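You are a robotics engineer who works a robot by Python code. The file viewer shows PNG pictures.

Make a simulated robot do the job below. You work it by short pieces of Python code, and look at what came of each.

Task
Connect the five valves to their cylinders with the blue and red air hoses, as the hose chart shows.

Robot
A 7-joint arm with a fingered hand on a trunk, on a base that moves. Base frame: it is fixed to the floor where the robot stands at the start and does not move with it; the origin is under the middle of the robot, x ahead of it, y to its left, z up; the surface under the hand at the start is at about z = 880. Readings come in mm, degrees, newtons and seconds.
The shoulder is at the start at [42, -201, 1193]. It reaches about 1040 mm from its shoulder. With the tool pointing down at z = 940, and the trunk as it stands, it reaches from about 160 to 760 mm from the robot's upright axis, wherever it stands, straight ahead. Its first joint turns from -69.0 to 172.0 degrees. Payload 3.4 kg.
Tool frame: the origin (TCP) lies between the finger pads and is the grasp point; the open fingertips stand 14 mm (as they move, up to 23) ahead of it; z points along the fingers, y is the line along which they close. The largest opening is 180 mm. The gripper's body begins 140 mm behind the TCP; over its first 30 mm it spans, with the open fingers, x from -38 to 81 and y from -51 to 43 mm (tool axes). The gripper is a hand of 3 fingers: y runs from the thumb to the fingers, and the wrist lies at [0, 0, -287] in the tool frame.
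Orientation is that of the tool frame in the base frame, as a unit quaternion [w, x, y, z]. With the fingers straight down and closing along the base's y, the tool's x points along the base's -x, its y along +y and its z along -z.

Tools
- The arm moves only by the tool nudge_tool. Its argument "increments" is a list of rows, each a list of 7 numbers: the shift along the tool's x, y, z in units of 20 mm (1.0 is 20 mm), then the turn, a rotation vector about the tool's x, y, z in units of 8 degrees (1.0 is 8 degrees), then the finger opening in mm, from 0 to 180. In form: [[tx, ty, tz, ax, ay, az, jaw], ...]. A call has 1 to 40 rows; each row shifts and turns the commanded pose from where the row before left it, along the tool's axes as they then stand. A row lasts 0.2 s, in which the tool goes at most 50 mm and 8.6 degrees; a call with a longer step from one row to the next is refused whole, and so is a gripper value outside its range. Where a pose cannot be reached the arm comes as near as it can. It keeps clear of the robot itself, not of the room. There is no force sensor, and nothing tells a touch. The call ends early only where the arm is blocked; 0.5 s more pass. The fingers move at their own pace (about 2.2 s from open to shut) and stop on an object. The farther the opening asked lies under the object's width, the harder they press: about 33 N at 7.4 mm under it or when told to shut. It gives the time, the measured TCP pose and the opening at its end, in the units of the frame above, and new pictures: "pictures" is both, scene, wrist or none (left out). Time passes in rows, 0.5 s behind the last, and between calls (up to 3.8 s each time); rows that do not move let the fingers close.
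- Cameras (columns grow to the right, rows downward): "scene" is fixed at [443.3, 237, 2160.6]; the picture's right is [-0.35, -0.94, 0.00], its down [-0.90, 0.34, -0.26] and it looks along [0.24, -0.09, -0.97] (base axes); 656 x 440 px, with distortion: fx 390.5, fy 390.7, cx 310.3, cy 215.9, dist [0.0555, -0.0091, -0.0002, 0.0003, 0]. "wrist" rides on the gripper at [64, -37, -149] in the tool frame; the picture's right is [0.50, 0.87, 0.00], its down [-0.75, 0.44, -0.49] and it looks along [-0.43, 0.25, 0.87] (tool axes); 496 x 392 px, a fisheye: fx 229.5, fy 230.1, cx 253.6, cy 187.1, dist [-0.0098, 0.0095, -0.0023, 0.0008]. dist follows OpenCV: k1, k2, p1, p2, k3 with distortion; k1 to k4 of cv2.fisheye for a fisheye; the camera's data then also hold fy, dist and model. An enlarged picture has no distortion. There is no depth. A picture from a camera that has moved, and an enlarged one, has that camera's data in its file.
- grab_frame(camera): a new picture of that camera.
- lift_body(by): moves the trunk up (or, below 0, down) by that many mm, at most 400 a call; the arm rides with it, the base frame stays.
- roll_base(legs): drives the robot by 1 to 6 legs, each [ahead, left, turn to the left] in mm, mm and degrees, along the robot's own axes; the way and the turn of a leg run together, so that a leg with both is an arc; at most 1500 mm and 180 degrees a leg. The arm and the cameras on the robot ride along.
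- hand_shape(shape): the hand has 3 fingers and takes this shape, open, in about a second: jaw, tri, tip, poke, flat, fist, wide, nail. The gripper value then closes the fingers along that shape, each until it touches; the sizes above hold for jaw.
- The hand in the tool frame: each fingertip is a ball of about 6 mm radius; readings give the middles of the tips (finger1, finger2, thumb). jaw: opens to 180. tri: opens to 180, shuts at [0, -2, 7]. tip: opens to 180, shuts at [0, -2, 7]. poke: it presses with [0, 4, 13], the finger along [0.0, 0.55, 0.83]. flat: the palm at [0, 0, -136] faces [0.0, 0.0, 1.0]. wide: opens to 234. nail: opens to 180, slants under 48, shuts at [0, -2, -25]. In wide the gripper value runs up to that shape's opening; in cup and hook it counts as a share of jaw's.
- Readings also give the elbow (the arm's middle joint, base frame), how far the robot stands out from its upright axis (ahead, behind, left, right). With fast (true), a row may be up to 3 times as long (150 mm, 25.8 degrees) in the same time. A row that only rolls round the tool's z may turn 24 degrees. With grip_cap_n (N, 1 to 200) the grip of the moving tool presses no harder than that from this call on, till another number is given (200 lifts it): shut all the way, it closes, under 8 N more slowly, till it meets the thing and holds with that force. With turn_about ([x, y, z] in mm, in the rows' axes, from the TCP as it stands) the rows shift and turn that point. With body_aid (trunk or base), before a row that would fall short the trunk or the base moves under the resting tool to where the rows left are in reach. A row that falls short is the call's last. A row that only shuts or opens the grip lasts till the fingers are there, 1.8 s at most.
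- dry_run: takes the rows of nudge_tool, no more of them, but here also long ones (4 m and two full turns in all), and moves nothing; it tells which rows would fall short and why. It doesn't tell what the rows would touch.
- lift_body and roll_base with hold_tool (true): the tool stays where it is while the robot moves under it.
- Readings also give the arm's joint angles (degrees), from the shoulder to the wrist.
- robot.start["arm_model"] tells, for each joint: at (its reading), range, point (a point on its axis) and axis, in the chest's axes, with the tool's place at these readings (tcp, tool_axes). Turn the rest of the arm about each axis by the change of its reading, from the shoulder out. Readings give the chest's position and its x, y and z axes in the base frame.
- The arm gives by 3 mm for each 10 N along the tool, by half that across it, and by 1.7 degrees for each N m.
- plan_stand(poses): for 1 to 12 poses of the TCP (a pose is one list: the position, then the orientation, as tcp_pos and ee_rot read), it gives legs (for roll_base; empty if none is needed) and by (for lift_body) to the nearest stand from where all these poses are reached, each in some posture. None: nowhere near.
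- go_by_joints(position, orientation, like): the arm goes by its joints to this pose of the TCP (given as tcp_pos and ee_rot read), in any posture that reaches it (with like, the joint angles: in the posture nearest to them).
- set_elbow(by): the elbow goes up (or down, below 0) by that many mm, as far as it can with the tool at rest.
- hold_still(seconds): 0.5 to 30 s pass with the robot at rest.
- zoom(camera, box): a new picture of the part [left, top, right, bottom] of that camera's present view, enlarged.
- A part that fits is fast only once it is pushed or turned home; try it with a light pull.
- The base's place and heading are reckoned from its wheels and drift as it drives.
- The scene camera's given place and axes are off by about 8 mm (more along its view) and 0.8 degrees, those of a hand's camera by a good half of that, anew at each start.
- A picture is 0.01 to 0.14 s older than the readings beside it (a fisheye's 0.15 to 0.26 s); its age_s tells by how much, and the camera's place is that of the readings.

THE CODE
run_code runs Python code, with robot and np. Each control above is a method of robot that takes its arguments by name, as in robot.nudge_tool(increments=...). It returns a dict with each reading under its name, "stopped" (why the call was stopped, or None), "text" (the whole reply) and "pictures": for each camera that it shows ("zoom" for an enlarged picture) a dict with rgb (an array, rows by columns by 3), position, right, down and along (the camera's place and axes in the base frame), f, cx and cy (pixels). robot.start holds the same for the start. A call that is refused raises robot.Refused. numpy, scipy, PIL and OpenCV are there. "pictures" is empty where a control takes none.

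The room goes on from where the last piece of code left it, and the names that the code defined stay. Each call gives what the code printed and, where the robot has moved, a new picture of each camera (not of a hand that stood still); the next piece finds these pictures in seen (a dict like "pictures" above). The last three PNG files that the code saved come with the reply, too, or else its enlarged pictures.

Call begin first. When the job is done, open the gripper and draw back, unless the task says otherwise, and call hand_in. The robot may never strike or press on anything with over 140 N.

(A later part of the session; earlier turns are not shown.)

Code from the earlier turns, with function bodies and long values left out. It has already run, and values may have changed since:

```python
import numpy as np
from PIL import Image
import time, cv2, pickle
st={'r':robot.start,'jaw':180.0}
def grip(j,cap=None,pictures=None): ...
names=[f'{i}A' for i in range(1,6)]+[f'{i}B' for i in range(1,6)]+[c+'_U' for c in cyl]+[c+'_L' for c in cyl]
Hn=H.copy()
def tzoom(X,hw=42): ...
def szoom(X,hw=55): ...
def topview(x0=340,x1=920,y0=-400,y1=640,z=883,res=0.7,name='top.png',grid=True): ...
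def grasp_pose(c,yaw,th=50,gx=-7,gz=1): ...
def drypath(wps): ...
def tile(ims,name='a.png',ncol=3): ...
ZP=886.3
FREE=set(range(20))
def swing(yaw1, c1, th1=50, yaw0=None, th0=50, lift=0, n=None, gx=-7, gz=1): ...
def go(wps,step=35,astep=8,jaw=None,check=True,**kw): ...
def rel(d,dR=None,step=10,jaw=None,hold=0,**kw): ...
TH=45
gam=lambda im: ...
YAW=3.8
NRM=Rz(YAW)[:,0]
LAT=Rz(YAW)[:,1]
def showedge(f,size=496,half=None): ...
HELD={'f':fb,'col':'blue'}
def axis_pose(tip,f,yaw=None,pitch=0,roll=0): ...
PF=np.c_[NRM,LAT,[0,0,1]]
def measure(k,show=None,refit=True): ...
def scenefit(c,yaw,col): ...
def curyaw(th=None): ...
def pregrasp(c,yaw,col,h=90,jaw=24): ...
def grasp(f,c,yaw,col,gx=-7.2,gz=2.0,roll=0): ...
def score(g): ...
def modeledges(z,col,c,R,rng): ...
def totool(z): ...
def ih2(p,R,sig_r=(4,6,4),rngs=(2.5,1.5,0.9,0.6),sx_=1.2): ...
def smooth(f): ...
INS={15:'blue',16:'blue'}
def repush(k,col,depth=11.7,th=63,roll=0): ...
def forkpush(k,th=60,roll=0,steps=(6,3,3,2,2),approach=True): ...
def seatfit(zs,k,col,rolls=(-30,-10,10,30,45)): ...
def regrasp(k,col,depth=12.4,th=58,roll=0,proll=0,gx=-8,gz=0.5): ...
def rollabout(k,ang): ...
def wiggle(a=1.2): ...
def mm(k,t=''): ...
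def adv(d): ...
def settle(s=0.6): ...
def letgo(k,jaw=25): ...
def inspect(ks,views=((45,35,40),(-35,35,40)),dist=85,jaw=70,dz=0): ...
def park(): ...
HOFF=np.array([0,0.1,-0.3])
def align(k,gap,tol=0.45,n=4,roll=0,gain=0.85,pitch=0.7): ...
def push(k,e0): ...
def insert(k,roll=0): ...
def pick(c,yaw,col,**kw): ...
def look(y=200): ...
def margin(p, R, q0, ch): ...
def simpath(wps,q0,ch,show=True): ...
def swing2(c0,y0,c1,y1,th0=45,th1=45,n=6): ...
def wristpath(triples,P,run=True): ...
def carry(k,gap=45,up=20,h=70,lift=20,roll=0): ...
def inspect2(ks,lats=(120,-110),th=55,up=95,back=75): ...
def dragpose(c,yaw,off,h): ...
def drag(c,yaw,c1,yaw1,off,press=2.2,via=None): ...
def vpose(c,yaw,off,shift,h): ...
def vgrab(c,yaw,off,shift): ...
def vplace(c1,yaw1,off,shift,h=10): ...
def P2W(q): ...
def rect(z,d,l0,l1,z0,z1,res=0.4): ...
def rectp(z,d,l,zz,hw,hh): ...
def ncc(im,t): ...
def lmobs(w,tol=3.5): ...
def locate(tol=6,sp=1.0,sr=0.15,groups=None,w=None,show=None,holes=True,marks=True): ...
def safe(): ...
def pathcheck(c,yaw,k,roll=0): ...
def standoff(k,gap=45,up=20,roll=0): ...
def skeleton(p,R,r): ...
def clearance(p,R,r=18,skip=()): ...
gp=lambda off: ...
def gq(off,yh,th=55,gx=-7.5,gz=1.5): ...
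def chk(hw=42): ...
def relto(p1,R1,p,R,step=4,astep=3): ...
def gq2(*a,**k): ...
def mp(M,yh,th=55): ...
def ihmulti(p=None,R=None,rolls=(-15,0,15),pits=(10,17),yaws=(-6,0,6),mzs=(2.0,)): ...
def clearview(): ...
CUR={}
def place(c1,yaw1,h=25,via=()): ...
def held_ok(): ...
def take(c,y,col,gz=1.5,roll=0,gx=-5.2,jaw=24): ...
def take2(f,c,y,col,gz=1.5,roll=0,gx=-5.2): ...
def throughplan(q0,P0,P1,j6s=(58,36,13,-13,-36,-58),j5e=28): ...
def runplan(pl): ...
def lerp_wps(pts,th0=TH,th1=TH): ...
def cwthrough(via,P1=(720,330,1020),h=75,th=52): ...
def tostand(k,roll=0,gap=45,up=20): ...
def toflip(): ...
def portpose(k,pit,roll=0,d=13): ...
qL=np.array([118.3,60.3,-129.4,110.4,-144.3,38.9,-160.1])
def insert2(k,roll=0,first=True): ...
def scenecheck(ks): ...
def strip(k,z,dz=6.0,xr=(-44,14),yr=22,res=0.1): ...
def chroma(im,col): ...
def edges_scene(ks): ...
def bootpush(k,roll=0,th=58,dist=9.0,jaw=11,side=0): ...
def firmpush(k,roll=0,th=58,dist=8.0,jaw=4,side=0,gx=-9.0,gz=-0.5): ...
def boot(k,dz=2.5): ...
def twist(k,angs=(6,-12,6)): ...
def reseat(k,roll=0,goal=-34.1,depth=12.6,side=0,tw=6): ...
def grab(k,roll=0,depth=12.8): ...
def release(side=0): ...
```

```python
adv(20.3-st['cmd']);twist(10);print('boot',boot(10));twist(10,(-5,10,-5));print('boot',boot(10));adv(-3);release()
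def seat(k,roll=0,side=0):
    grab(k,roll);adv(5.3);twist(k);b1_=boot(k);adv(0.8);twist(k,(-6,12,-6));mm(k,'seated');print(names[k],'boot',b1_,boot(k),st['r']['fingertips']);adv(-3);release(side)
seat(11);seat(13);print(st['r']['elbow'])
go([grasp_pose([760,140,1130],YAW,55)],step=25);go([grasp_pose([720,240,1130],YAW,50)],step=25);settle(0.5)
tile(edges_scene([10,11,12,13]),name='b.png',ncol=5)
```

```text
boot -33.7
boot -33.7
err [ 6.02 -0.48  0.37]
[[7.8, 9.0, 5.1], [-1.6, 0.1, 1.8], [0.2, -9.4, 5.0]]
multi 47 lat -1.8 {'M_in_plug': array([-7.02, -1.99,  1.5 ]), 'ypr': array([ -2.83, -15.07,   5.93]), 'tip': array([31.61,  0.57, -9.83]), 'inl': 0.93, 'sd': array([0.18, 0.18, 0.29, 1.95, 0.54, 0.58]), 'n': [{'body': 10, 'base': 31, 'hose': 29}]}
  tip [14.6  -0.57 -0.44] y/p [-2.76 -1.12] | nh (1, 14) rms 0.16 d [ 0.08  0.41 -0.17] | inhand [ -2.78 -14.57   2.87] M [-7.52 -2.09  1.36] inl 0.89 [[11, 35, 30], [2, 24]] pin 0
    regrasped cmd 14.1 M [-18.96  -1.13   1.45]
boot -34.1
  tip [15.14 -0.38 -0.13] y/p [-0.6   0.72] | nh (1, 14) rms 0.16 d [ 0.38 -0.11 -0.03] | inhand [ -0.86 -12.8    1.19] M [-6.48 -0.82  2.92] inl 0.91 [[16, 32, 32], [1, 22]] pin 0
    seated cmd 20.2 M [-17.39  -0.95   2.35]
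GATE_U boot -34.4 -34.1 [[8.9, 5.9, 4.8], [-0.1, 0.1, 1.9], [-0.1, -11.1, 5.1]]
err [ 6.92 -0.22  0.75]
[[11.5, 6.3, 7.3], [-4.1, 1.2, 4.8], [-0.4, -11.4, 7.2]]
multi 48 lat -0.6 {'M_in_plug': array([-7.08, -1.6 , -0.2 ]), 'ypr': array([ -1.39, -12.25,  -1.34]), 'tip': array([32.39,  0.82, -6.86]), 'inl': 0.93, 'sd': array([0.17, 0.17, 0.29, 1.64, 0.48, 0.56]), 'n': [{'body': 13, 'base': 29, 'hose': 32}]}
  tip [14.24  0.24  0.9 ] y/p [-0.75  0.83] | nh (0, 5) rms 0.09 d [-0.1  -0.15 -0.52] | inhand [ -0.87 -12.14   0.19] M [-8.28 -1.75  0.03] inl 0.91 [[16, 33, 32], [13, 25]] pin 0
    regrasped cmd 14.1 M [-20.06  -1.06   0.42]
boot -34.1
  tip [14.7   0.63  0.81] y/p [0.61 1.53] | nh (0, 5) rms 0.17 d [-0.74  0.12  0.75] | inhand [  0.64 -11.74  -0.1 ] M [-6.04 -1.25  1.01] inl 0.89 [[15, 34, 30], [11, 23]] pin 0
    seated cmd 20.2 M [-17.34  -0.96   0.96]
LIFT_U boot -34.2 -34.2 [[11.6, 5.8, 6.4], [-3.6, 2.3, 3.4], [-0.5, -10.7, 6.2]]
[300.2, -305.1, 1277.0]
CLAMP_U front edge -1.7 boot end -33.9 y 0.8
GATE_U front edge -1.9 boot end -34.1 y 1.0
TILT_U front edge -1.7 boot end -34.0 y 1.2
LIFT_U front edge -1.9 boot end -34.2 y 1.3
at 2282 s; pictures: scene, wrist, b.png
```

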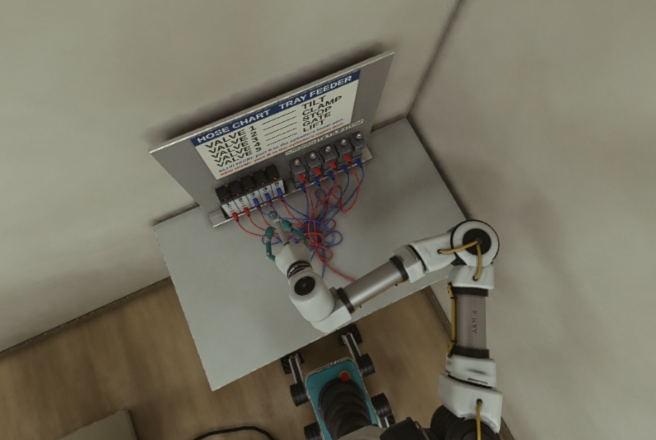

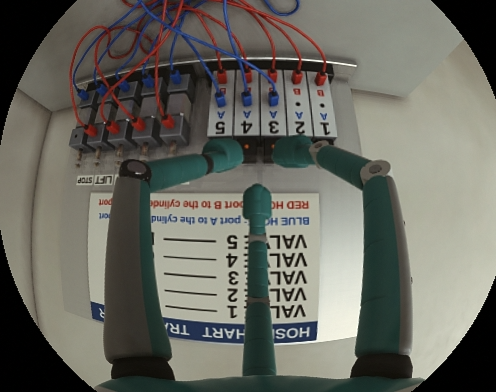

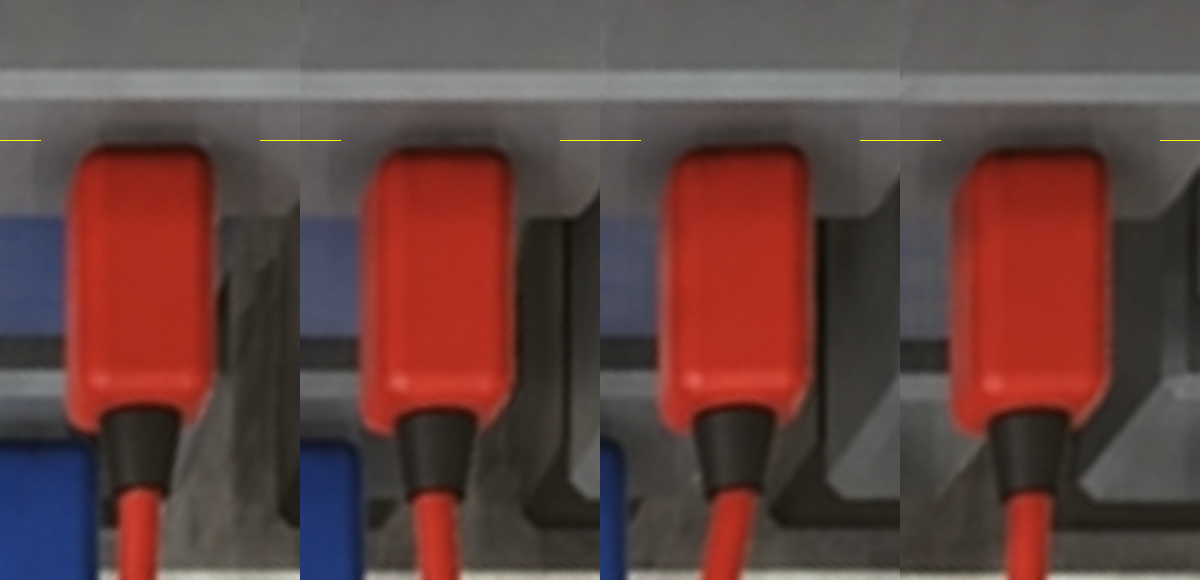

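```python
go([grasp_pose([790,-70,1120],YAW,50)],step=28);settle(0.8);print(st['r']['elbow'])
topview(420,900,-130,400,res=0.42)
for n_ in ('r6','b7','b9'):
    c,y,g=scenefit(*CUR[n_],'red' if n_[0]=='r' else 'blue');CUR[n_]=(c,y)
z=szoom(np.array([690,140,890.]),40);Image.fromarray(cv2.resize(gam(z['rgb']),None,fx=2,fy=2,interpolation=cv2.INTER_CUBIC)).save('b.png')
```

```text
[282.9, -310.6, 1290.3]
scene fit [497.14  48.78 886.3 ] -134.1 0.96 157
scene fit [505.03 199.85 886.3 ] -225.6 0.99 154
scene fit [459.85 135.47 886.3 ] -142.5 0.96 150
at 2286 s; pictures: scene, wrist, top.png, b.png
```

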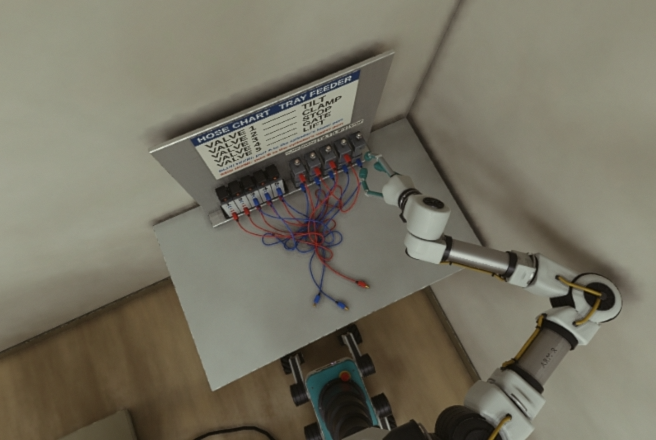

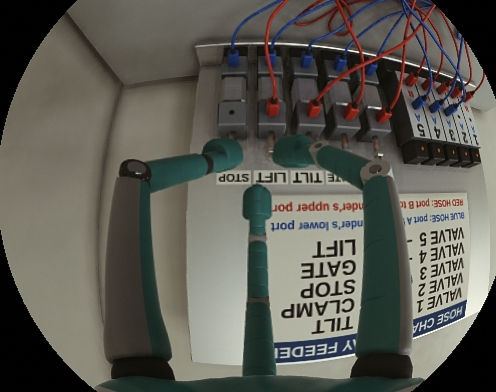

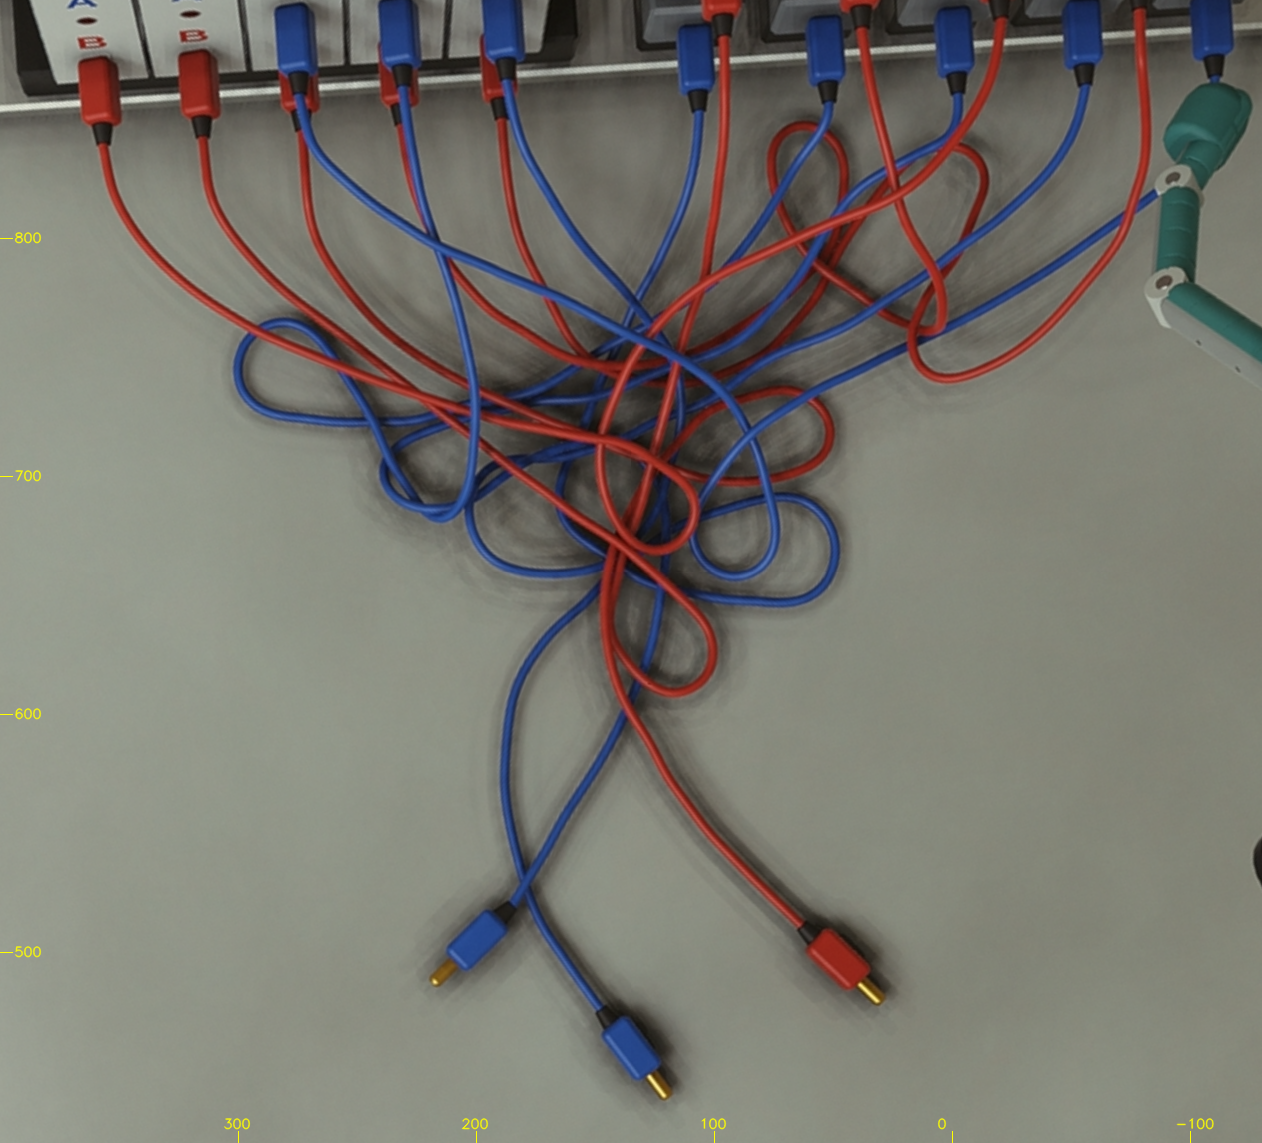

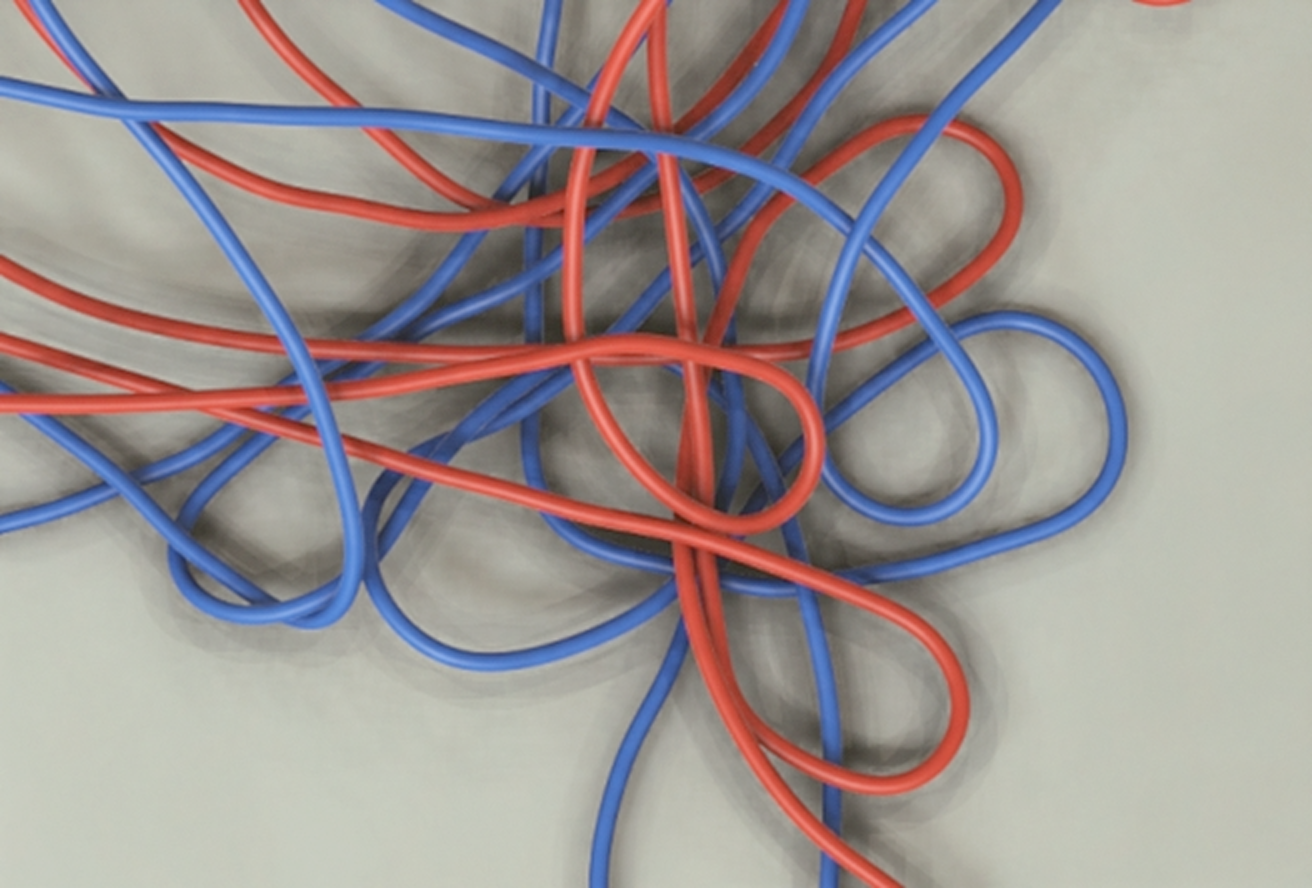

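```python
INS[0]='blue'
for roll in (0,-8,-15):
    for pit in (8,14,19):
        p,R=portpose(1,pit,roll=roll);print(roll,pit,clearance(p,R,r=11),clearance(p,R,r=19))
del INS[0]
print('one neighbour');p,R=portpose(1,14,roll=-15);print(clearance(p,R,r=11),clearance(p,R,r=19))
```

```text
0 8 ('1A', np.float64(5.4), 'face', np.float64(-1.3)) ('1A', np.float64(-0.1), 'face', np.float64(-6.1))
0 14 ('1A', np.float64(4.6), 'face', np.float64(0.3)) ('1A', np.float64(-0.6), 'face', np.float64(-3.8))
0 19 ('1A', np.float64(4.1), 'face', np.float64(1.7)) ('1A', np.float64(-0.9), 'face', np.float64(-1.8))
-8 8 ('1A', np.float64(3.2), 'face', np.float64(-1.3)) ('1A', np.float64(-1.1), 'face', np.float64(-6.1))
-8 14 ('1A', np.float64(3.2), 'face', np.float64(0.3)) ('1A', np.float64(-0.6), 'face', np.float64(-3.8))
-8 19 ('1A', np.float64(3.4), 'face', np.float64(1.7)) ('1A', np.float64(0.1), 'face', np.float64(-1.8))
-15 8 ('1A', np.float64(2.2), 'face', np.float64(-1.3)) ('1A', np.float64(-0.3), 'face', np.float64(-6.1))
-15 14 ('1A', np.float64(3.1), 'face', np.float64(0.3)) ('1A', np.float64(1.1), 'face', np.float64(-3.8))
-15 19 ('1A', np.float64(3.9), 'face', np.float64(1.7)) ('1A', np.float64(2.4), 'face', np.float64(-1.8))
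one neighbour
('3A', np.float64(11.6), 'face', np.float64(0.3)) ('3A', np.float64(4.9), 'face', np.float64(-3.8))
at 2286 s; pictures: none, as the robot has not moved
```

```python
go([grasp_pose([750,150,1130],YAW,48)],step=30);st['yaw']=YAW
toflip()
c,y=CUR['r6']
go(swing(y,c+[0,0,110],th1=TH,th0=58,yaw0=st['yaw'],lift=20),step=28,astep=7);st['yaw']=y
ims=take(c,y,'red',gz=0.8,gx=-5.5);print(held_ok())
if held_ok():
    go(lerp_wps([(c+[0,0,12],y),([500,-40,ZP+22],-115),([545,-165,ZP+25],-105)]),step=10,astep=5);st['yaw']=-105;r=settle(0.6);print(r['fingertips'],r['elbow'])
    g=ihmulti(rolls=(0,),pits=(5,14),yaws=(-4,3));ims+=showedge(g,400)
    topview(420,900,-200,400,res=0.55)
tile(ims,name='b.png',ncol=5)
```

```text
[  84.   41. -102.  126.   24.  -50.   12.] M [ 712.  318. 1059.] ypr [40. 10. -0.] elbow [ 440. -187. 1251.] wrist [ 529.  167. 1233.]
[  82.   50. -105.  125.   14.  -28.    8.] M [ 695.  306. 1057.] ypr [52. 18. -0.] elbow [ 401. -232. 1244.] wrist [ 536.  104. 1200.]
[  81.   54. -107.  120.    5.  -10.   10.] M [ 679.  295. 1056.] ypr [61. 23. -0.] elbow [ 376. -254. 1241.] wrist [ 547.   60. 1175.]
[  80.   56. -108.  111.   -4.   13.   13.] M [ 662.  283. 1055.] ypr [73. 26. -0.] elbow [ 367. -260. 1240.] wrist [ 582.   19. 1158.]
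[  81.   53. -106.   99.  -13.   36.   18.] M [ 646.  271. 1053.] ypr [88. 25. -0.] elbow [ 382. -248. 1242.] wrist [ 634.   -2. 1161.]
[  83.   47. -103.   86.  -23.   58.   22.] M [ 629.  260. 1052.] ypr [104.  20.  -0.] elbow [ 414. -218. 1247.] wrist [ 691.    5. 1185.]
[  84.   39. -100.   75.  -32.   76.   21.] M [ 614.  249. 1051.] ypr [119.  12.  -0.] elbow [ 447. -178. 1253.] wrist [ 733.   37. 1216.]
  -> [81.6, 41.0, -98.8, 126.5, 24.5, -51.6, 9.6] [-17.4, 10.3, 7.0]
  -> [82.6, 49.3, -105.9, 124.9, 14.1, -28.4, 8.2] [-17.4, 10.3, 7.0]
  -> [80.1, 54.2, -106.5, 121.3, 7.5, -11.4, 6.9] [-17.4, 10.3, 7.0]
  -> [80.1, 55.9, -107.2, 111.4, -6.6, 12.4, 15.7] [-17.4, 10.3, 7.0]
  -> [81.0, 53.2, -105.3, 99.2, -15.0, 35.8, 20.3] [-17.4, 10.3, 7.0]
  -> [81.5, 47.0, -100.9, 86.0, -24.9, 58.2, 23.6] [-17.4, 10.3, 7.0]
  -> [84.8, 39.6, -99.9, 76.0, -32.2, 75.4, 21.8] [-17.4, 10.3, 7.0]
-241.0436617292525
wrist fit [ 1.37 -0.84 -0.94] [ 0.33 -0.32 -0.18] 0.69 [{'body': 101, 'pin': 11, 'base': 29, 'hose': 27}] [95.3, 21.9, -123.6, 82.0, -72.8, 103.5, -50.5]
above: M [-6.22 -0.03 13.86] z 13.2 0.67
down 2.4988224625951716 2.5471638822867817 [[16.0, 9.2, 6.9], [-16.0, 9.2, 7.2], [0.1, -18.1, 6.9]]
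held 14.8 [[12.6, 6.0, 6.2], [-1.8, 1.6, 4.0], [-0.5, -11.1, 5.7]]
{'M_in_plug': array([-7.99, -0.83,  1.63]), 'ypr': array([  2.45, -14.9 ,  -0.55]), 'tip': array([ 32.36,   2.19, -10.33]), 'inl': 0.85, 'sd': array([0.18, 0.19, 0.31, 1.67, 0.48, 0.63]), 'n': [{'body': 16, 'base': 22, 'hose': 30}]}
multi 49 lat -0.8 {'M_in_plug': array([-6.21, -1.21,  1.42]), 'ypr': array([  3.52, -15.21,  -2.18]), 'tip': array([30.57,  3.04, -9.87]), 'inl': 0.87, 'sd': array([0.17, 0.16, 0.29, 1.23, 0.41, 0.59]), 'n': [{'body': 18, 'base': 32, 'hose': 33}]}
True
[[10.7, 5.8, 5.7], [-3.4, 1.1, 4.7], [-0.5, -11.1, 5.7]] [437.6, -184.0, 1342.5]
multi 57 lat -0.3 {'M_in_plug': array([-6.42, -0.68,  1.25]), 'ypr': array([ -0.62, -17.62,  -1.85]), 'tip': array([ 30.52,   0.31, -11.03]), 'inl': 0.93, 'sd': array([0.15, 0.18, 0.29, 1.97, 0.46, 0.54]), 'n': [{'body': 16, 'base': 38, 'hose': 32}]}
at 2324 s; pictures: scene, wrist, top.png, b.png
```

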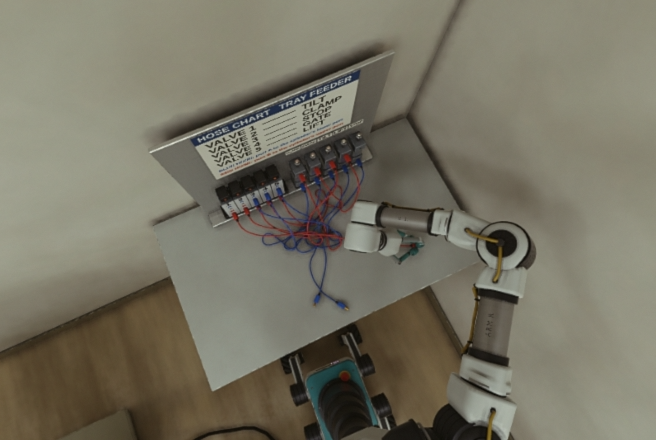

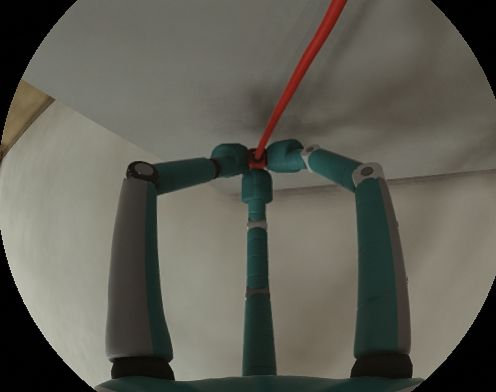

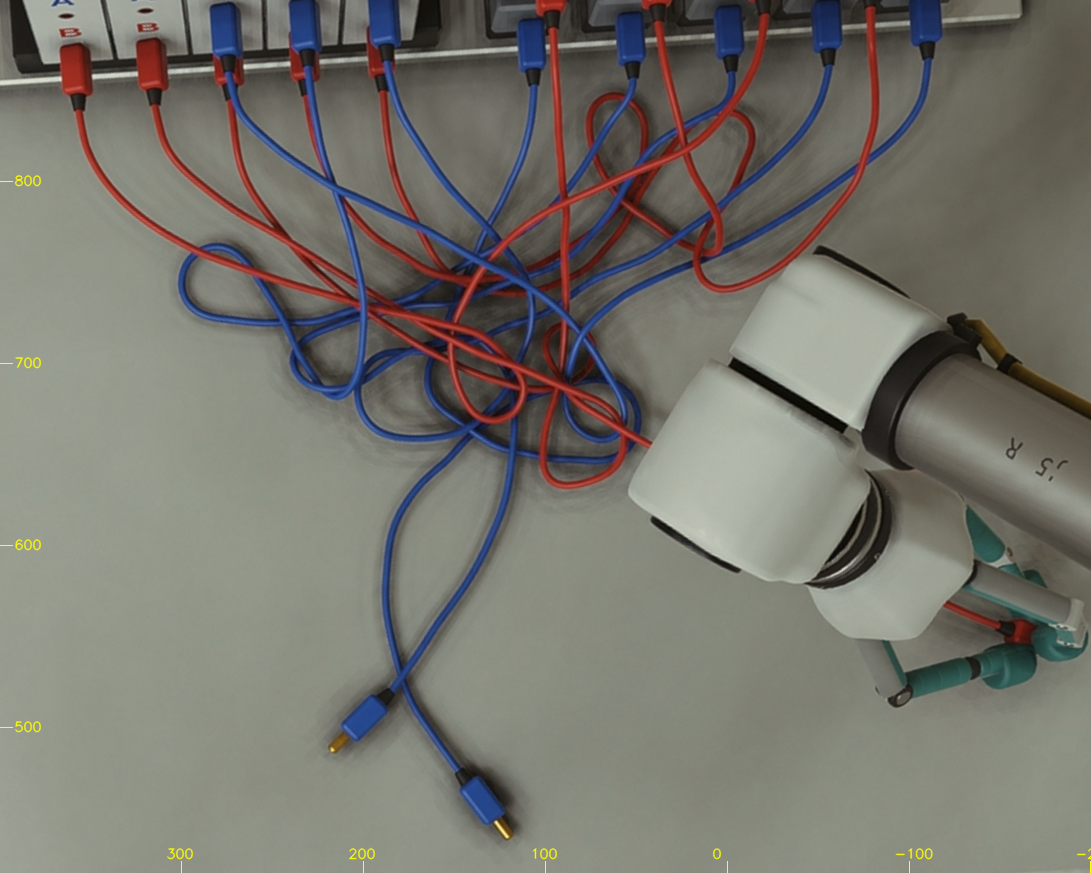

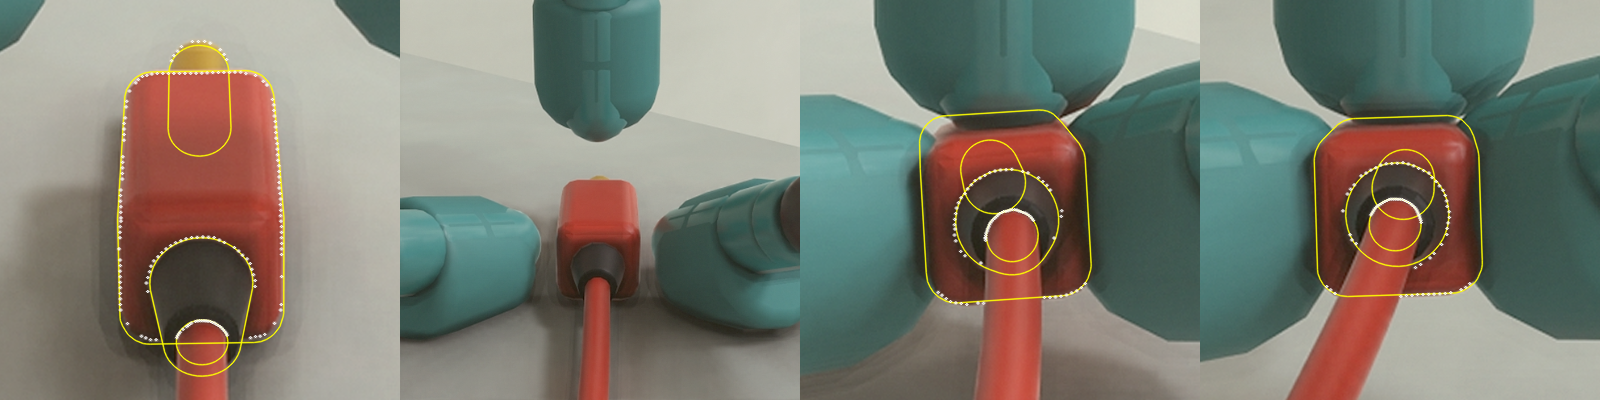

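```python
w0=lerp_wps([([545,-165,ZP+25],-105),([600,-165,960],-85),([690,-150,1030],-45),([770,-115,1060],YAW)],45,57)
for roll in (-15,-8,0,8,15):
    out=[]
    for pit in (12,17,21):
        w,e,q=simpath([portpose(14,pit,roll,d=-45),portpose(14,pit,roll,d=20)],qL,None,show=False);out.append((round(w),drypath(w0+[portpose(14,pit,roll,d=-45),portpose(14,pit,roll,d=20)])[:25]))
    print(roll,out,q.round(0))
simpath(w0,np.array(st['r']['joint angles']),None);
```

```text
-15 [(8, 'every row is in reach'), (4, 'every row is in reach'), (0, 'every row is in reach')] [ 101.   59. -116.  101. -163.   41. -165.]
-8 [(9, 'every row is in reach'), (7, 'every row is in reach'), (1, 'every row is in reach')] [  99.   61. -113.   99. -160.   36. -164.]
0 [(8, 'every row is in reach'), (10, 'every row is in reach'), (5, 'every row is in reach')] [  97.   63. -111.   98. -157.   30. -162.]
8 [(5, 'every row is in reach'), (14, 'every row is in reach'), (5, 'every row is in reach')] [  96.   65. -109.   95. -154.   24. -159.]
15 [(0, 'every row is in reach'), (16, 'every row is in reach'), (3, 'every row is in reach')] [  95.   66. -109.   93. -150.   18. -157.]
    [ 105.   41. -130.   98. -107.  100.  -89.] 0.0 15 [ 433. -195. 1346.]
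    [ 108.   41. -130.  102. -112.  100.  -95.] 0.0 15 [ 430. -195. 1361.]
    [ 111.   44. -128.  108. -120.   98. -104.] 0.0 17 [ 417. -208. 1371.]
    [ 112.   49. -125.  113. -129.   96. -115.] 0.0 19 [ 393. -233. 1372.]
    [ 113.   56. -121.  118. -136.   90. -129.] 0.0 25 [ 359. -264. 1363.]
    [ 112.   63. -119.  121. -142.   81. -140.] 0.0 22 [ 325. -290. 1350.]
    [ 117.   68. -123.  121. -144.   68. -151.] 0.0 20 [ 291. -308. 1347.]
    [ 126.   71. -133.  118. -142.   51. -161.] 0.0 11 [ 264. -318. 1357.]
    [ 137.   70. -147.  112. -136.   32. -172.] 2.0 0 [ 255. -317. 1378.]
at 2324 s; pictures: scene, wrist
```

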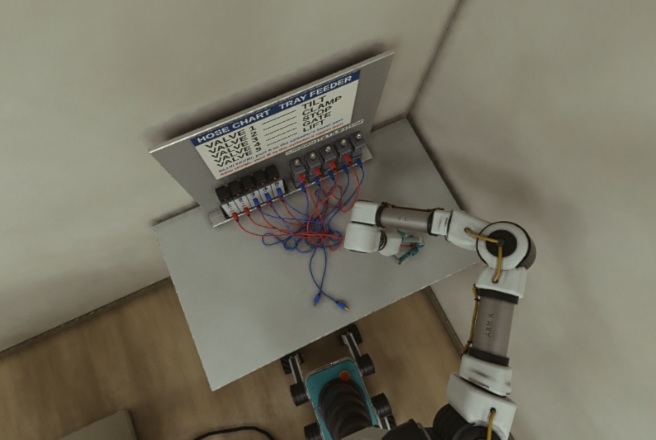

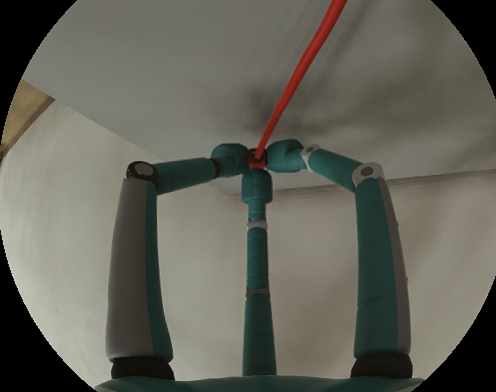

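```python
w0=lerp_wps([([545,-165,ZP+25],-105),([610,-160,965],-85),([700,-145,1030],-50),([785,-108,1048],-12)],45,59)
w,e,q=simpath(w0+[portpose(14,17,0,d=-40)],np.array(st['r']['joint angles']),None)
go(w0[:5],step=18,astep=6);print(st['r']['elbow'],st['r']['joint angles'])
for w_ in w0[5:]:
    go([w_],step=18,astep=6);print(st['r']['elbow'],st['r']['joint angles'])
    if st['r']['elbow'][1]<-328: raise RuntimeError('elbow')
st['yaw']=YAW
go([axis_pose(Hn[14]-38*NRM+[0,0,12],HELD['f'])],step=12,astep=5);r=settle(0.8);print(r['elbow'],r['joint angles'],r['fingertips'])
f=ihmulti(rolls=(-8,0,8),pits=(12,18),yaws=(-5,0,4));p,R,f,e,a=measure(14);tile(showedge(f,400),name='b.png')
```

```text
[ 105.   40. -130.   97. -106.  100.  -89.] 0.0 15 [ 436. -190. 1348.]
    [ 108.   39. -130.  100. -111.  100.  -96.] 0.0 15 [ 436. -185. 1365.]
    [ 110.   41. -129.  105. -118.   99. -103.] 0.0 16 [ 428. -193. 1375.]
    [ 112.   44. -126.  109. -126.   97. -112.] 0.0 18 [ 412. -211. 1378.]
    [ 112.   50. -123.  113. -134.   93. -123.] 0.0 22 [ 388. -237. 1373.]
    [ 112.   55. -122.  117. -141.   84. -133.] 0.0 23 [ 365. -260. 1364.]
    [ 113.   60. -122.  118. -146.   72. -142.] 0.0 18 [ 338. -281. 1357.]
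    [ 116.   64. -124.  115. -148.   56. -152.] 0.0 16 [ 313. -296. 1353.]
    [ 113.   67. -128.  107. -154.   32. -159.] 0.0 10 [ 302. -305. 1339.]
[395.9, -215.3, 1396.0] [116.0, 46.4, -128.0, 112.7, -131.1, 90.5, -120.2]
[371.2, -246.3, 1386.8] [116.5, 52.4, -126.5, 116.8, -139.1, 83.0, -129.5]
[344.3, -265.3, 1381.6] [118.6, 57.0, -128.5, 117.5, -144.9, 71.1, -138.4]
[322.5, -282.3, 1375.4] [120.6, 61.3, -130.4, 115.7, -147.6, 56.1, -148.6]
[303.0, -294.9, 1353.9] [115.9, 65.7, -130.1, 108.0, -154.3, 31.9, -157.4] [[10.7, 5.8, 5.7], [-1.9, 1.8, 4.1], [-0.4, -11.0, 4.3]]
multi 58 lat -0.3 {'M_in_plug': array([-6.48, -1.42,  1.99]), 'ypr': array([ -0.6 , -18.7 ,  -2.24]), 'tip': array([ 30.13,   1.03, -12.35]), 'inl': 0.94, 'sd': array([0.15, 0.16, 0.29, 1.42, 0.39, 0.56]), 'n': [{'body': 22, 'base': 30, 'hose': 32}]}
  tip [-38.93   1.49   8.86] y/p [-0.55 -1.49] | nh (0, 8) rms 0.15 d [-0.15 -0.42 -1.09] | inhand [ -1.25 -19.02  -4.24] M [-4.18 -1.32  2.  ] inl 0.87 [[20, 35, 28], [13, 8, 21]] pin 8
at 2341 s; pictures: scene, wrist, b.png
```

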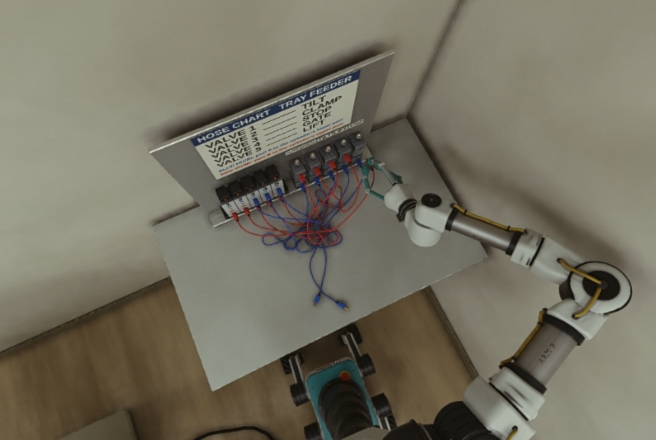

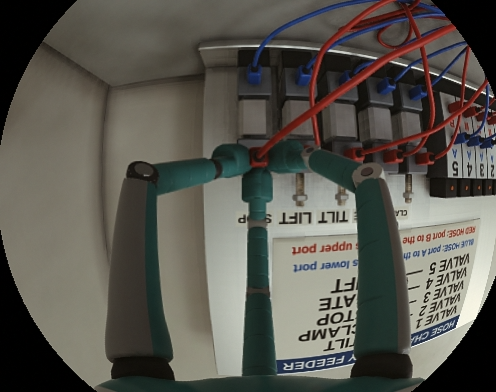

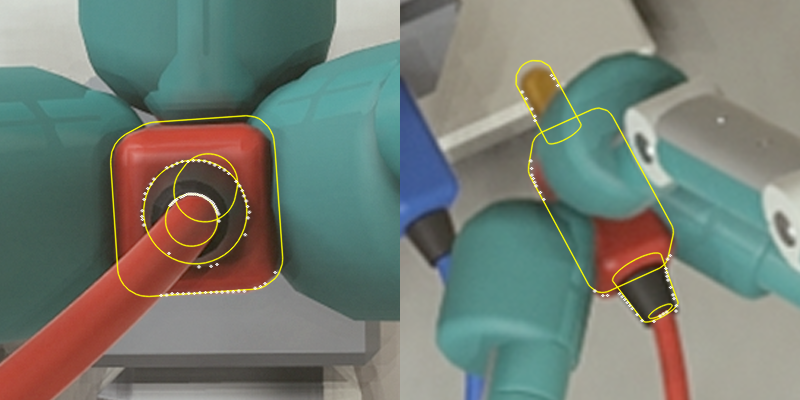

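```python
def push(k,e0,tw=5):
    st['cmd']=e0[0];adv(6.5-e0[0]);p,R,f,e,a,m=mm(k,'entered')
    if e[0]<3.8 or abs(e[1])>2.5 or abs(e[2])>2.8: print('NOT ENTERED');return False
    b=(p+R@(f['c']-13*f['R'][:,0])-Hn[k])@PF-HOFF;cor=np.clip(-0.8*b,-1.5,1.5);cor[0]=0;print('   rear offset',b[1:])
    rel(PF@cor+12.0*NRM,step=2);st['cmd']+=12.0;settle(0.5);wiggle();settle();p,R,f,e,a,m=mm(k,'wiggled')
    INS[k]=HELD['col'];FREE.discard(k)
    def tws(s):
        try: twist(k,(s*tw,-2*s*tw,s*tw))
        except RuntimeError as ex: print('twist',ex)
    if e[0]<13.5: adv(1.0);tws(1);p,R,f,e,a,m=mm(k,'twisted')
    c0=st['cmd'];adv(13.0-c0);p,R,f,e1,a,m=mm(k,'pulled');adv(20.0-st['cmd']);tws(-1);p,R,f,e,a,m=mm(k,'home')
    try: print('boot',boot(k))
    except Exception as ex: print('boot?')
    adv(-3);return e[0]>13.4
ok,ims=insert2(14);print(ok,st['r']['elbow']);tile(ims,name='b.png',ncol=4)
```

```text
tip [-39.58   1.35   9.  ] y/p [-0.71 -1.39] | nh (0, 8) rms 0.15 d [-0.15 -0.42 -1.09] | inhand [ -1.42 -18.91  -4.08] M [-3.52 -1.25  1.95] inl 0.86 [[19, 40, 29], [18, 12, 20]] pin 12
  tip [-13.29  -1.73  -2.28] y/p [-0.32 -0.17] | nh (0, 8) rms 0.15 d [-0.45 -0.45  0.27] | inhand [ -2.   -19.93  -3.78] M [-3.17 -1.13  2.13] inl 0.83 [[22, 38, 31], [19, 14, 22]] pin 14
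  tip [-12.28   0.47  -0.69] y/p [ 0.37 -0.12] | nh (0, 8) rms 0.11 d [-0.21 -1.06  0.29] | inhand [ -1.32 -19.84  -4.2 ] M [-2.95 -1.3   2.1 ] inl 0.88 [[23, 40, 29], [15, 21, 18]] pin 21
aligned [-12.28   0.37  -0.19] [ 0.37 -0.55]
  tip [-12.07   0.52  -0.63] y/p [ 0.43 -0.02] | nh (0, 8) rms 0.11 d [-0.21 -1.06  0.29] | inhand [ -1.25 -19.74  -4.09] M [-3.16 -1.31  2.09] inl 0.92 [[21, 34, 28], [17, 15, 17]] pin 15
  tip [-2.33  0.84 -0.63] y/p [0.07 0.71] | nh (0, 10) rms 0.10 d [-0.27  0.23 -0.38] | inhand [ -1.14 -19.64  -3.17] M [-3.71 -1.41  2.16] inl 0.84 [[20, 35, 29], [17, 8, 23]] pin 8
  tip [-2.47 -0.64  0.94] y/p [-0.43  0.82] | nh (0, 9) rms 0.10 d [-0.16 -0.52  0.47] | inhand [ -1.66 -19.58  -3.59] M [-3.69 -1.27  2.19] inl 0.85 [[22, 37, 29], [16, 9, 24]] pin 9
aligned [-2.47 -0.74  1.19] [-0.43  0.06]
  tip [-2.64 -0.58  0.93] y/p [-0.36  0.81] | nh (0, 9) rms 0.10 d [-0.16 -0.52  0.47] | inhand [ -1.58 -19.6   -3.59] M [-3.52 -1.29  2.19] inl 0.84 [[23, 36, 28], [17, 11, 24]] pin 11
  tip [-2.74 -0.55 -0.13] y/p [-0.89  0.02] | nh (0, 8) rms 0.15 d [ 0.   -0.08 -0.92] | inhand [ -2.07 -20.34  -3.66] M [-4.05 -1.27  2.33] inl 0.83 [[23, 46, 30], [12, 12, 27]] pin 12
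  tip [-3.35  0.41 -0.91] y/p [-0.52 -0.26] | nh (0, 10) rms 0.16 d [-0.7  -0.2  -0.54] | inhand [ -1.73 -20.61  -3.63] M [-3.42 -1.3   2.31] inl 0.88 [[23, 38, 31], [17, 15, 25]] pin 15
fine [-3.35  0.31 -0.3 ]
  tip [ 4.94  0.68 -0.09] y/p [-0.31  0.52] | nh (0, 9) rms 0.12 d [-0.06 -0.39 -0.31] | inhand [ -1.47 -19.89  -4.41] M [-3.5  -1.31  2.27] inl 0.88 [[21, 35, 28], [11, 3, 24]] pin 3
    entered cmd 6.5 M [-24.59  -0.31   2.  ]
   rear offset [ 0.79 -0.14]
  tip [14.01  1.42  0.17] y/p [ 1.5  -0.74] | nh (0, 5) rms 0.13 d [ 0.07 -0.41 -0.55] | inhand [  0.38 -20.98  -3.81] M [-2.38 -1.59  2.23] inl 0.84 [[23, 40, 30], [12, 22]] pin 0
    wiggled cmd 18.5 M [-14.29  -0.75   2.88]
  tip [13.79  0.97  0.56] y/p [1.31 1.19] | nh (0, 7) rms 0.14 d [-0.58 -0.02  0.2 ] | inhand [  0.09 -19.3   -5.35] M [-2.86 -1.62  2.02] inl 0.86 [[18, 41, 31], [14, 21]] pin 0
    pulled cmd 13.0 M [-15.07  -1.1    2.14]
  tip [14.34  1.26 -0.54] y/p [ 1.59 -0.66] | nh (0, 5) rms 0.11 d [ 0.09 -0.54  0.09] | inhand [  0.46 -21.04  -6.49] M [-2.01 -1.8   2.05] inl 0.88 [[20, 37, 31], [12, 24]] pin 0
    home cmd 20.0 M [-13.59  -1.07   2.03]
boot -34.2
True [281.0, -304.9, 1362.7]
at 2376 s; pictures: scene, wrist, b.png
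```

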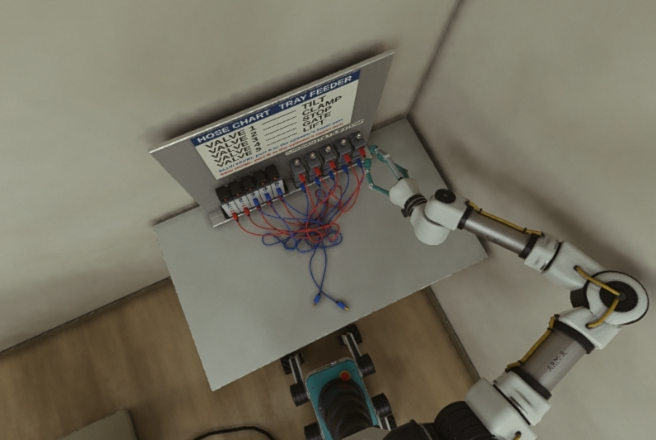

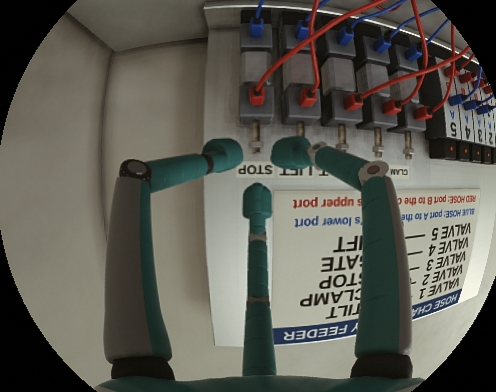

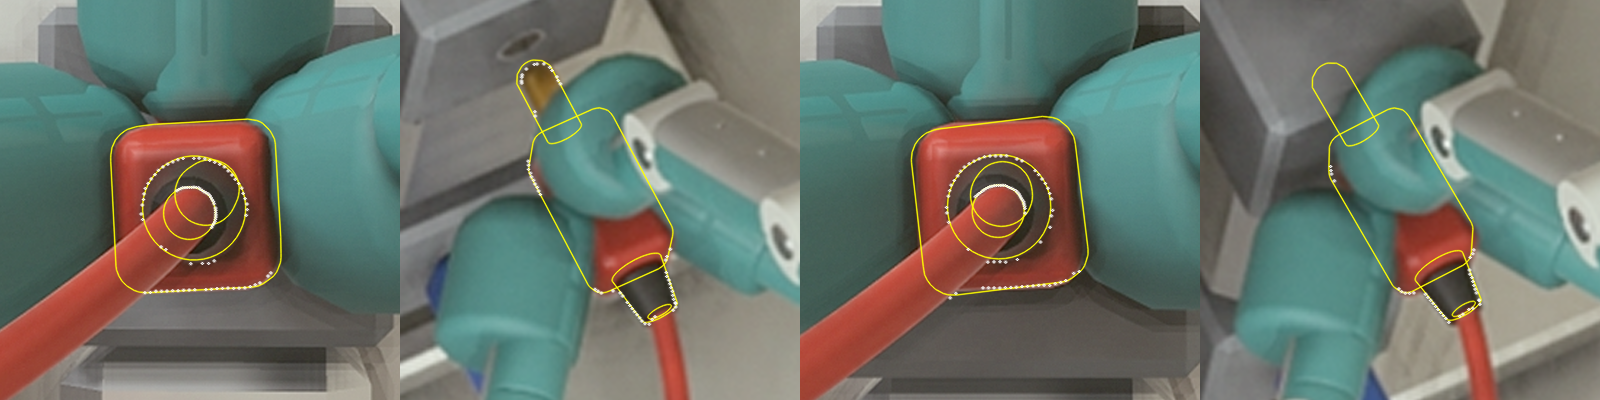

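```python
go([grasp_pose([775,-80,1100],-15,52)],step=20);st['yaw']=-15
go(swing(-70,[720,-200,1130],th1=35,th0=52,yaw0=-15));st['yaw']=-70;r=settle(1);print(r['elbow'])
edges_scene([13,14,19]);topview(420,900,-130,400,res=0.5,name='top0.png')
for n_ in ('b7','b9'):
    c,y,g=scenefit(*CUR[n_],'blue');CUR[n_]=(c,y)
c,y=CUR['b7']
go(swing(y,c+[0,0,110],th1=TH,th0=35,yaw0=st['yaw'],lift=20),step=28,astep=7);st['yaw']=y
ims=take(c,y,'blue',gz=0.8,gx=-5.7);print(held_ok())
tile(ims,name='b.png',ncol=5)
```

```text
[368.6, -230.8, 1433.2]
LIFT_U front edge -1.9 boot end -34.2 y 1.4
STOP_U front edge -1.8 boot end -34.2 y 1.7
STOP_L front edge -2.2 boot end -34.2 y 1.5
scene fit [505.16 199.74 886.3 ] -225.6 1.0 155
scene fit [459.82 135.49 886.3 ] -142.4 0.97 151
wrist fit [ 2.47 -0.13 -0.7 ] [ 0.17  0.36 -0.02] 0.78 [{'body': 120, 'pin': 11, 'base': 23, 'hose': 28}] [92.4, 41.6, -123.4, 89.5, -37.9, 65.9, 7.7]
above: M [-6.01 -0.23 14.46] z 13.5 0.75
down 2.129476348397361 1.648670045900758 [[15.4, 9.0, 6.7], [-14.5, 8.9, 7.0], [0.2, -17.4, 6.9]]
held 15.9 [[12.8, 5.3, 6.1], [-1.7, 2.4, 4.0], [-0.3, -10.9, 4.3]]
{'M_in_plug': array([-8.54,  0.17,  2.92]), 'ypr': array([ -2.13, -18.58,  -3.9 ]), 'tip': array([ 31.77,  -1.55, -13.76]), 'inl': 0.65, 'sd': array([0.27, 0.25, 0.35, 2.51, 0.79, 0.9 ]), 'n': [{'body': 12, 'base': 19, 'hose': 24}]}
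multi 31 lat -0.7 {'M_in_plug': array([-7.06, -0.62,  3.25]), 'ypr': array([ -0.7 , -20.7 , -12.55]), 'tip': array([ 29.75,  -0.46, -14.78]), 'inl': 0.84, 'sd': array([0.2 , 0.22, 0.31, 1.17, 0.57, 0.82]), 'n': [{'body': 17, 'base': 19, 'hose': 22}]}
True
at 2399 s; pictures: scene, wrist, top0.png, b.png
```

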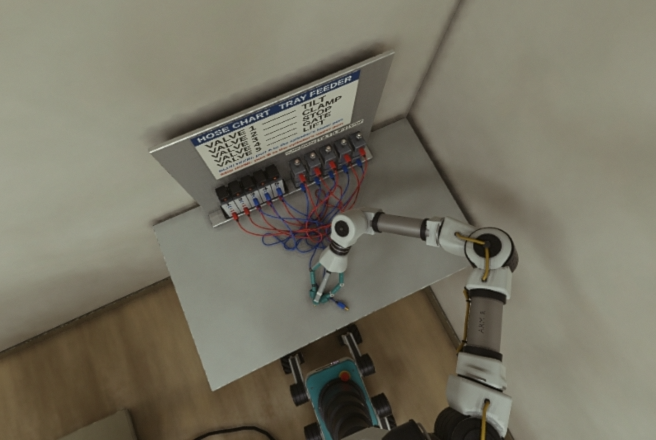

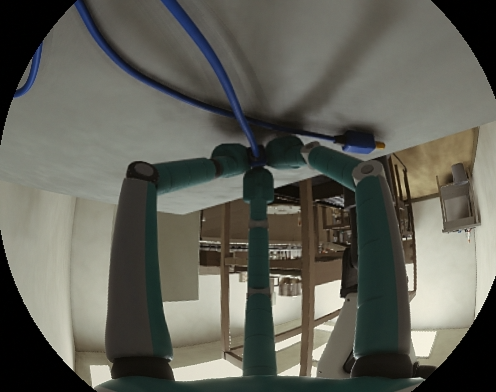

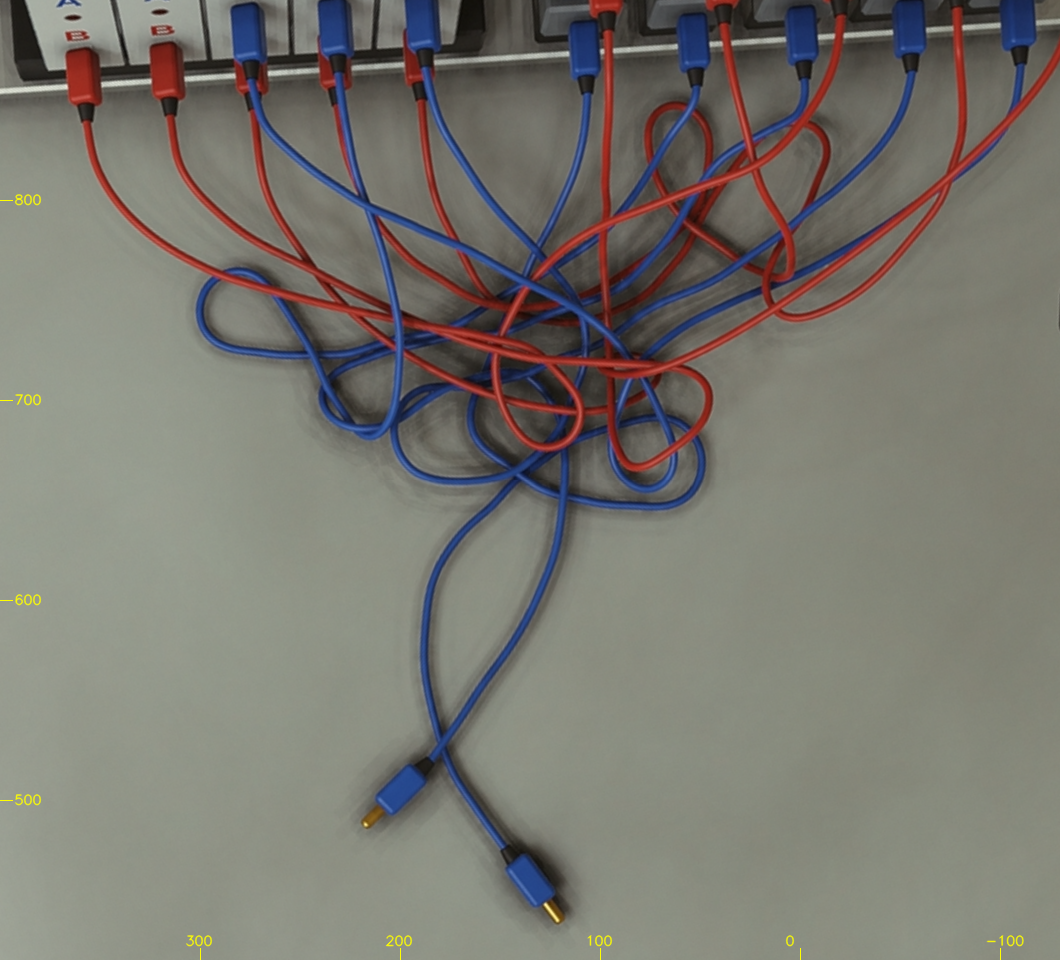

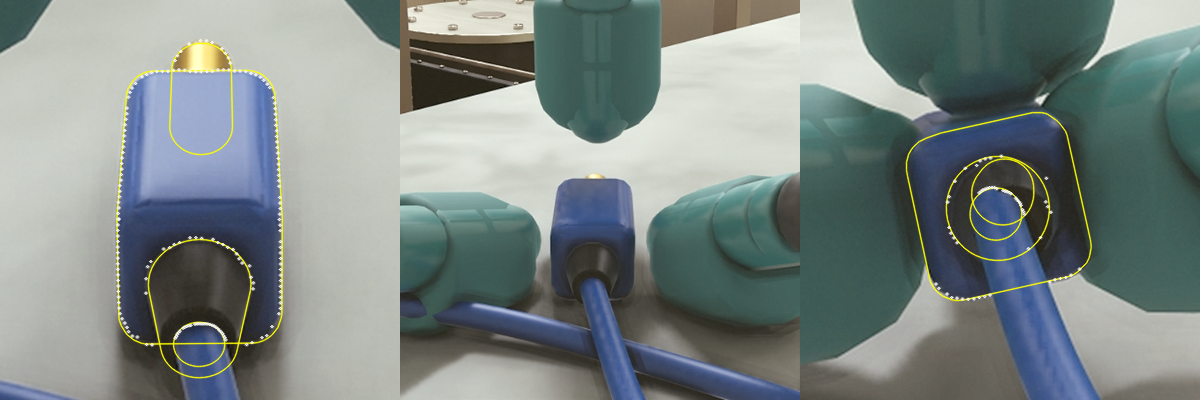

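```python
go(lerp_wps([(c+[0,0,12],y),([535,290,ZP+18],-238)]),step=8,astep=4);st['yaw']=-238;r=settle(0.5);print(r['fingertips'],r['joint angles'])
go(lerp_wps([([535,290,ZP+18],-238),([570,365,ZP+18],-245)]),step=6,astep=4);st['yaw']=-245;r=settle(0.5);print(r['fingertips'],r['joint angles'])
ims=[gam(tzoom([0,0,7],42)['rgb'][::-1,::-1])]
if held_ok():
    go(lerp_wps([([570,365,ZP+18],-245),([598,425,ZP+18],-250)]),step=6,astep=4);st['yaw']=-250;r=settle(0.5);print(r['fingertips'],r['joint angles'])
tile(ims+[gam(tzoom([0,0,7],42)['rgb'][::-1,::-1])],name='b.png')
```

```text
[[11.2, 4.9, 4.3], [-1.7, 2.4, 4.0], [-0.3, -10.9, 4.3]] [88.9, 34.9, -121.4, 88.9, -35.7, 52.2, 19.1]
[[11.2, 4.9, 4.3], [-1.7, 2.4, 4.0], [-0.3, -10.9, 4.3]] [88.9, 26.1, -121.1, 83.8, -32.1, 45.5, 26.1]
[[11.2, 4.9, 4.3], [-1.7, 2.4, 4.0], [1.1, -9.0, 5.4]] [88.1, 18.9, -120.4, 78.1, -30.8, 41.4, 31.6]
at 2411 s; pictures: scene, wrist, b.png
```

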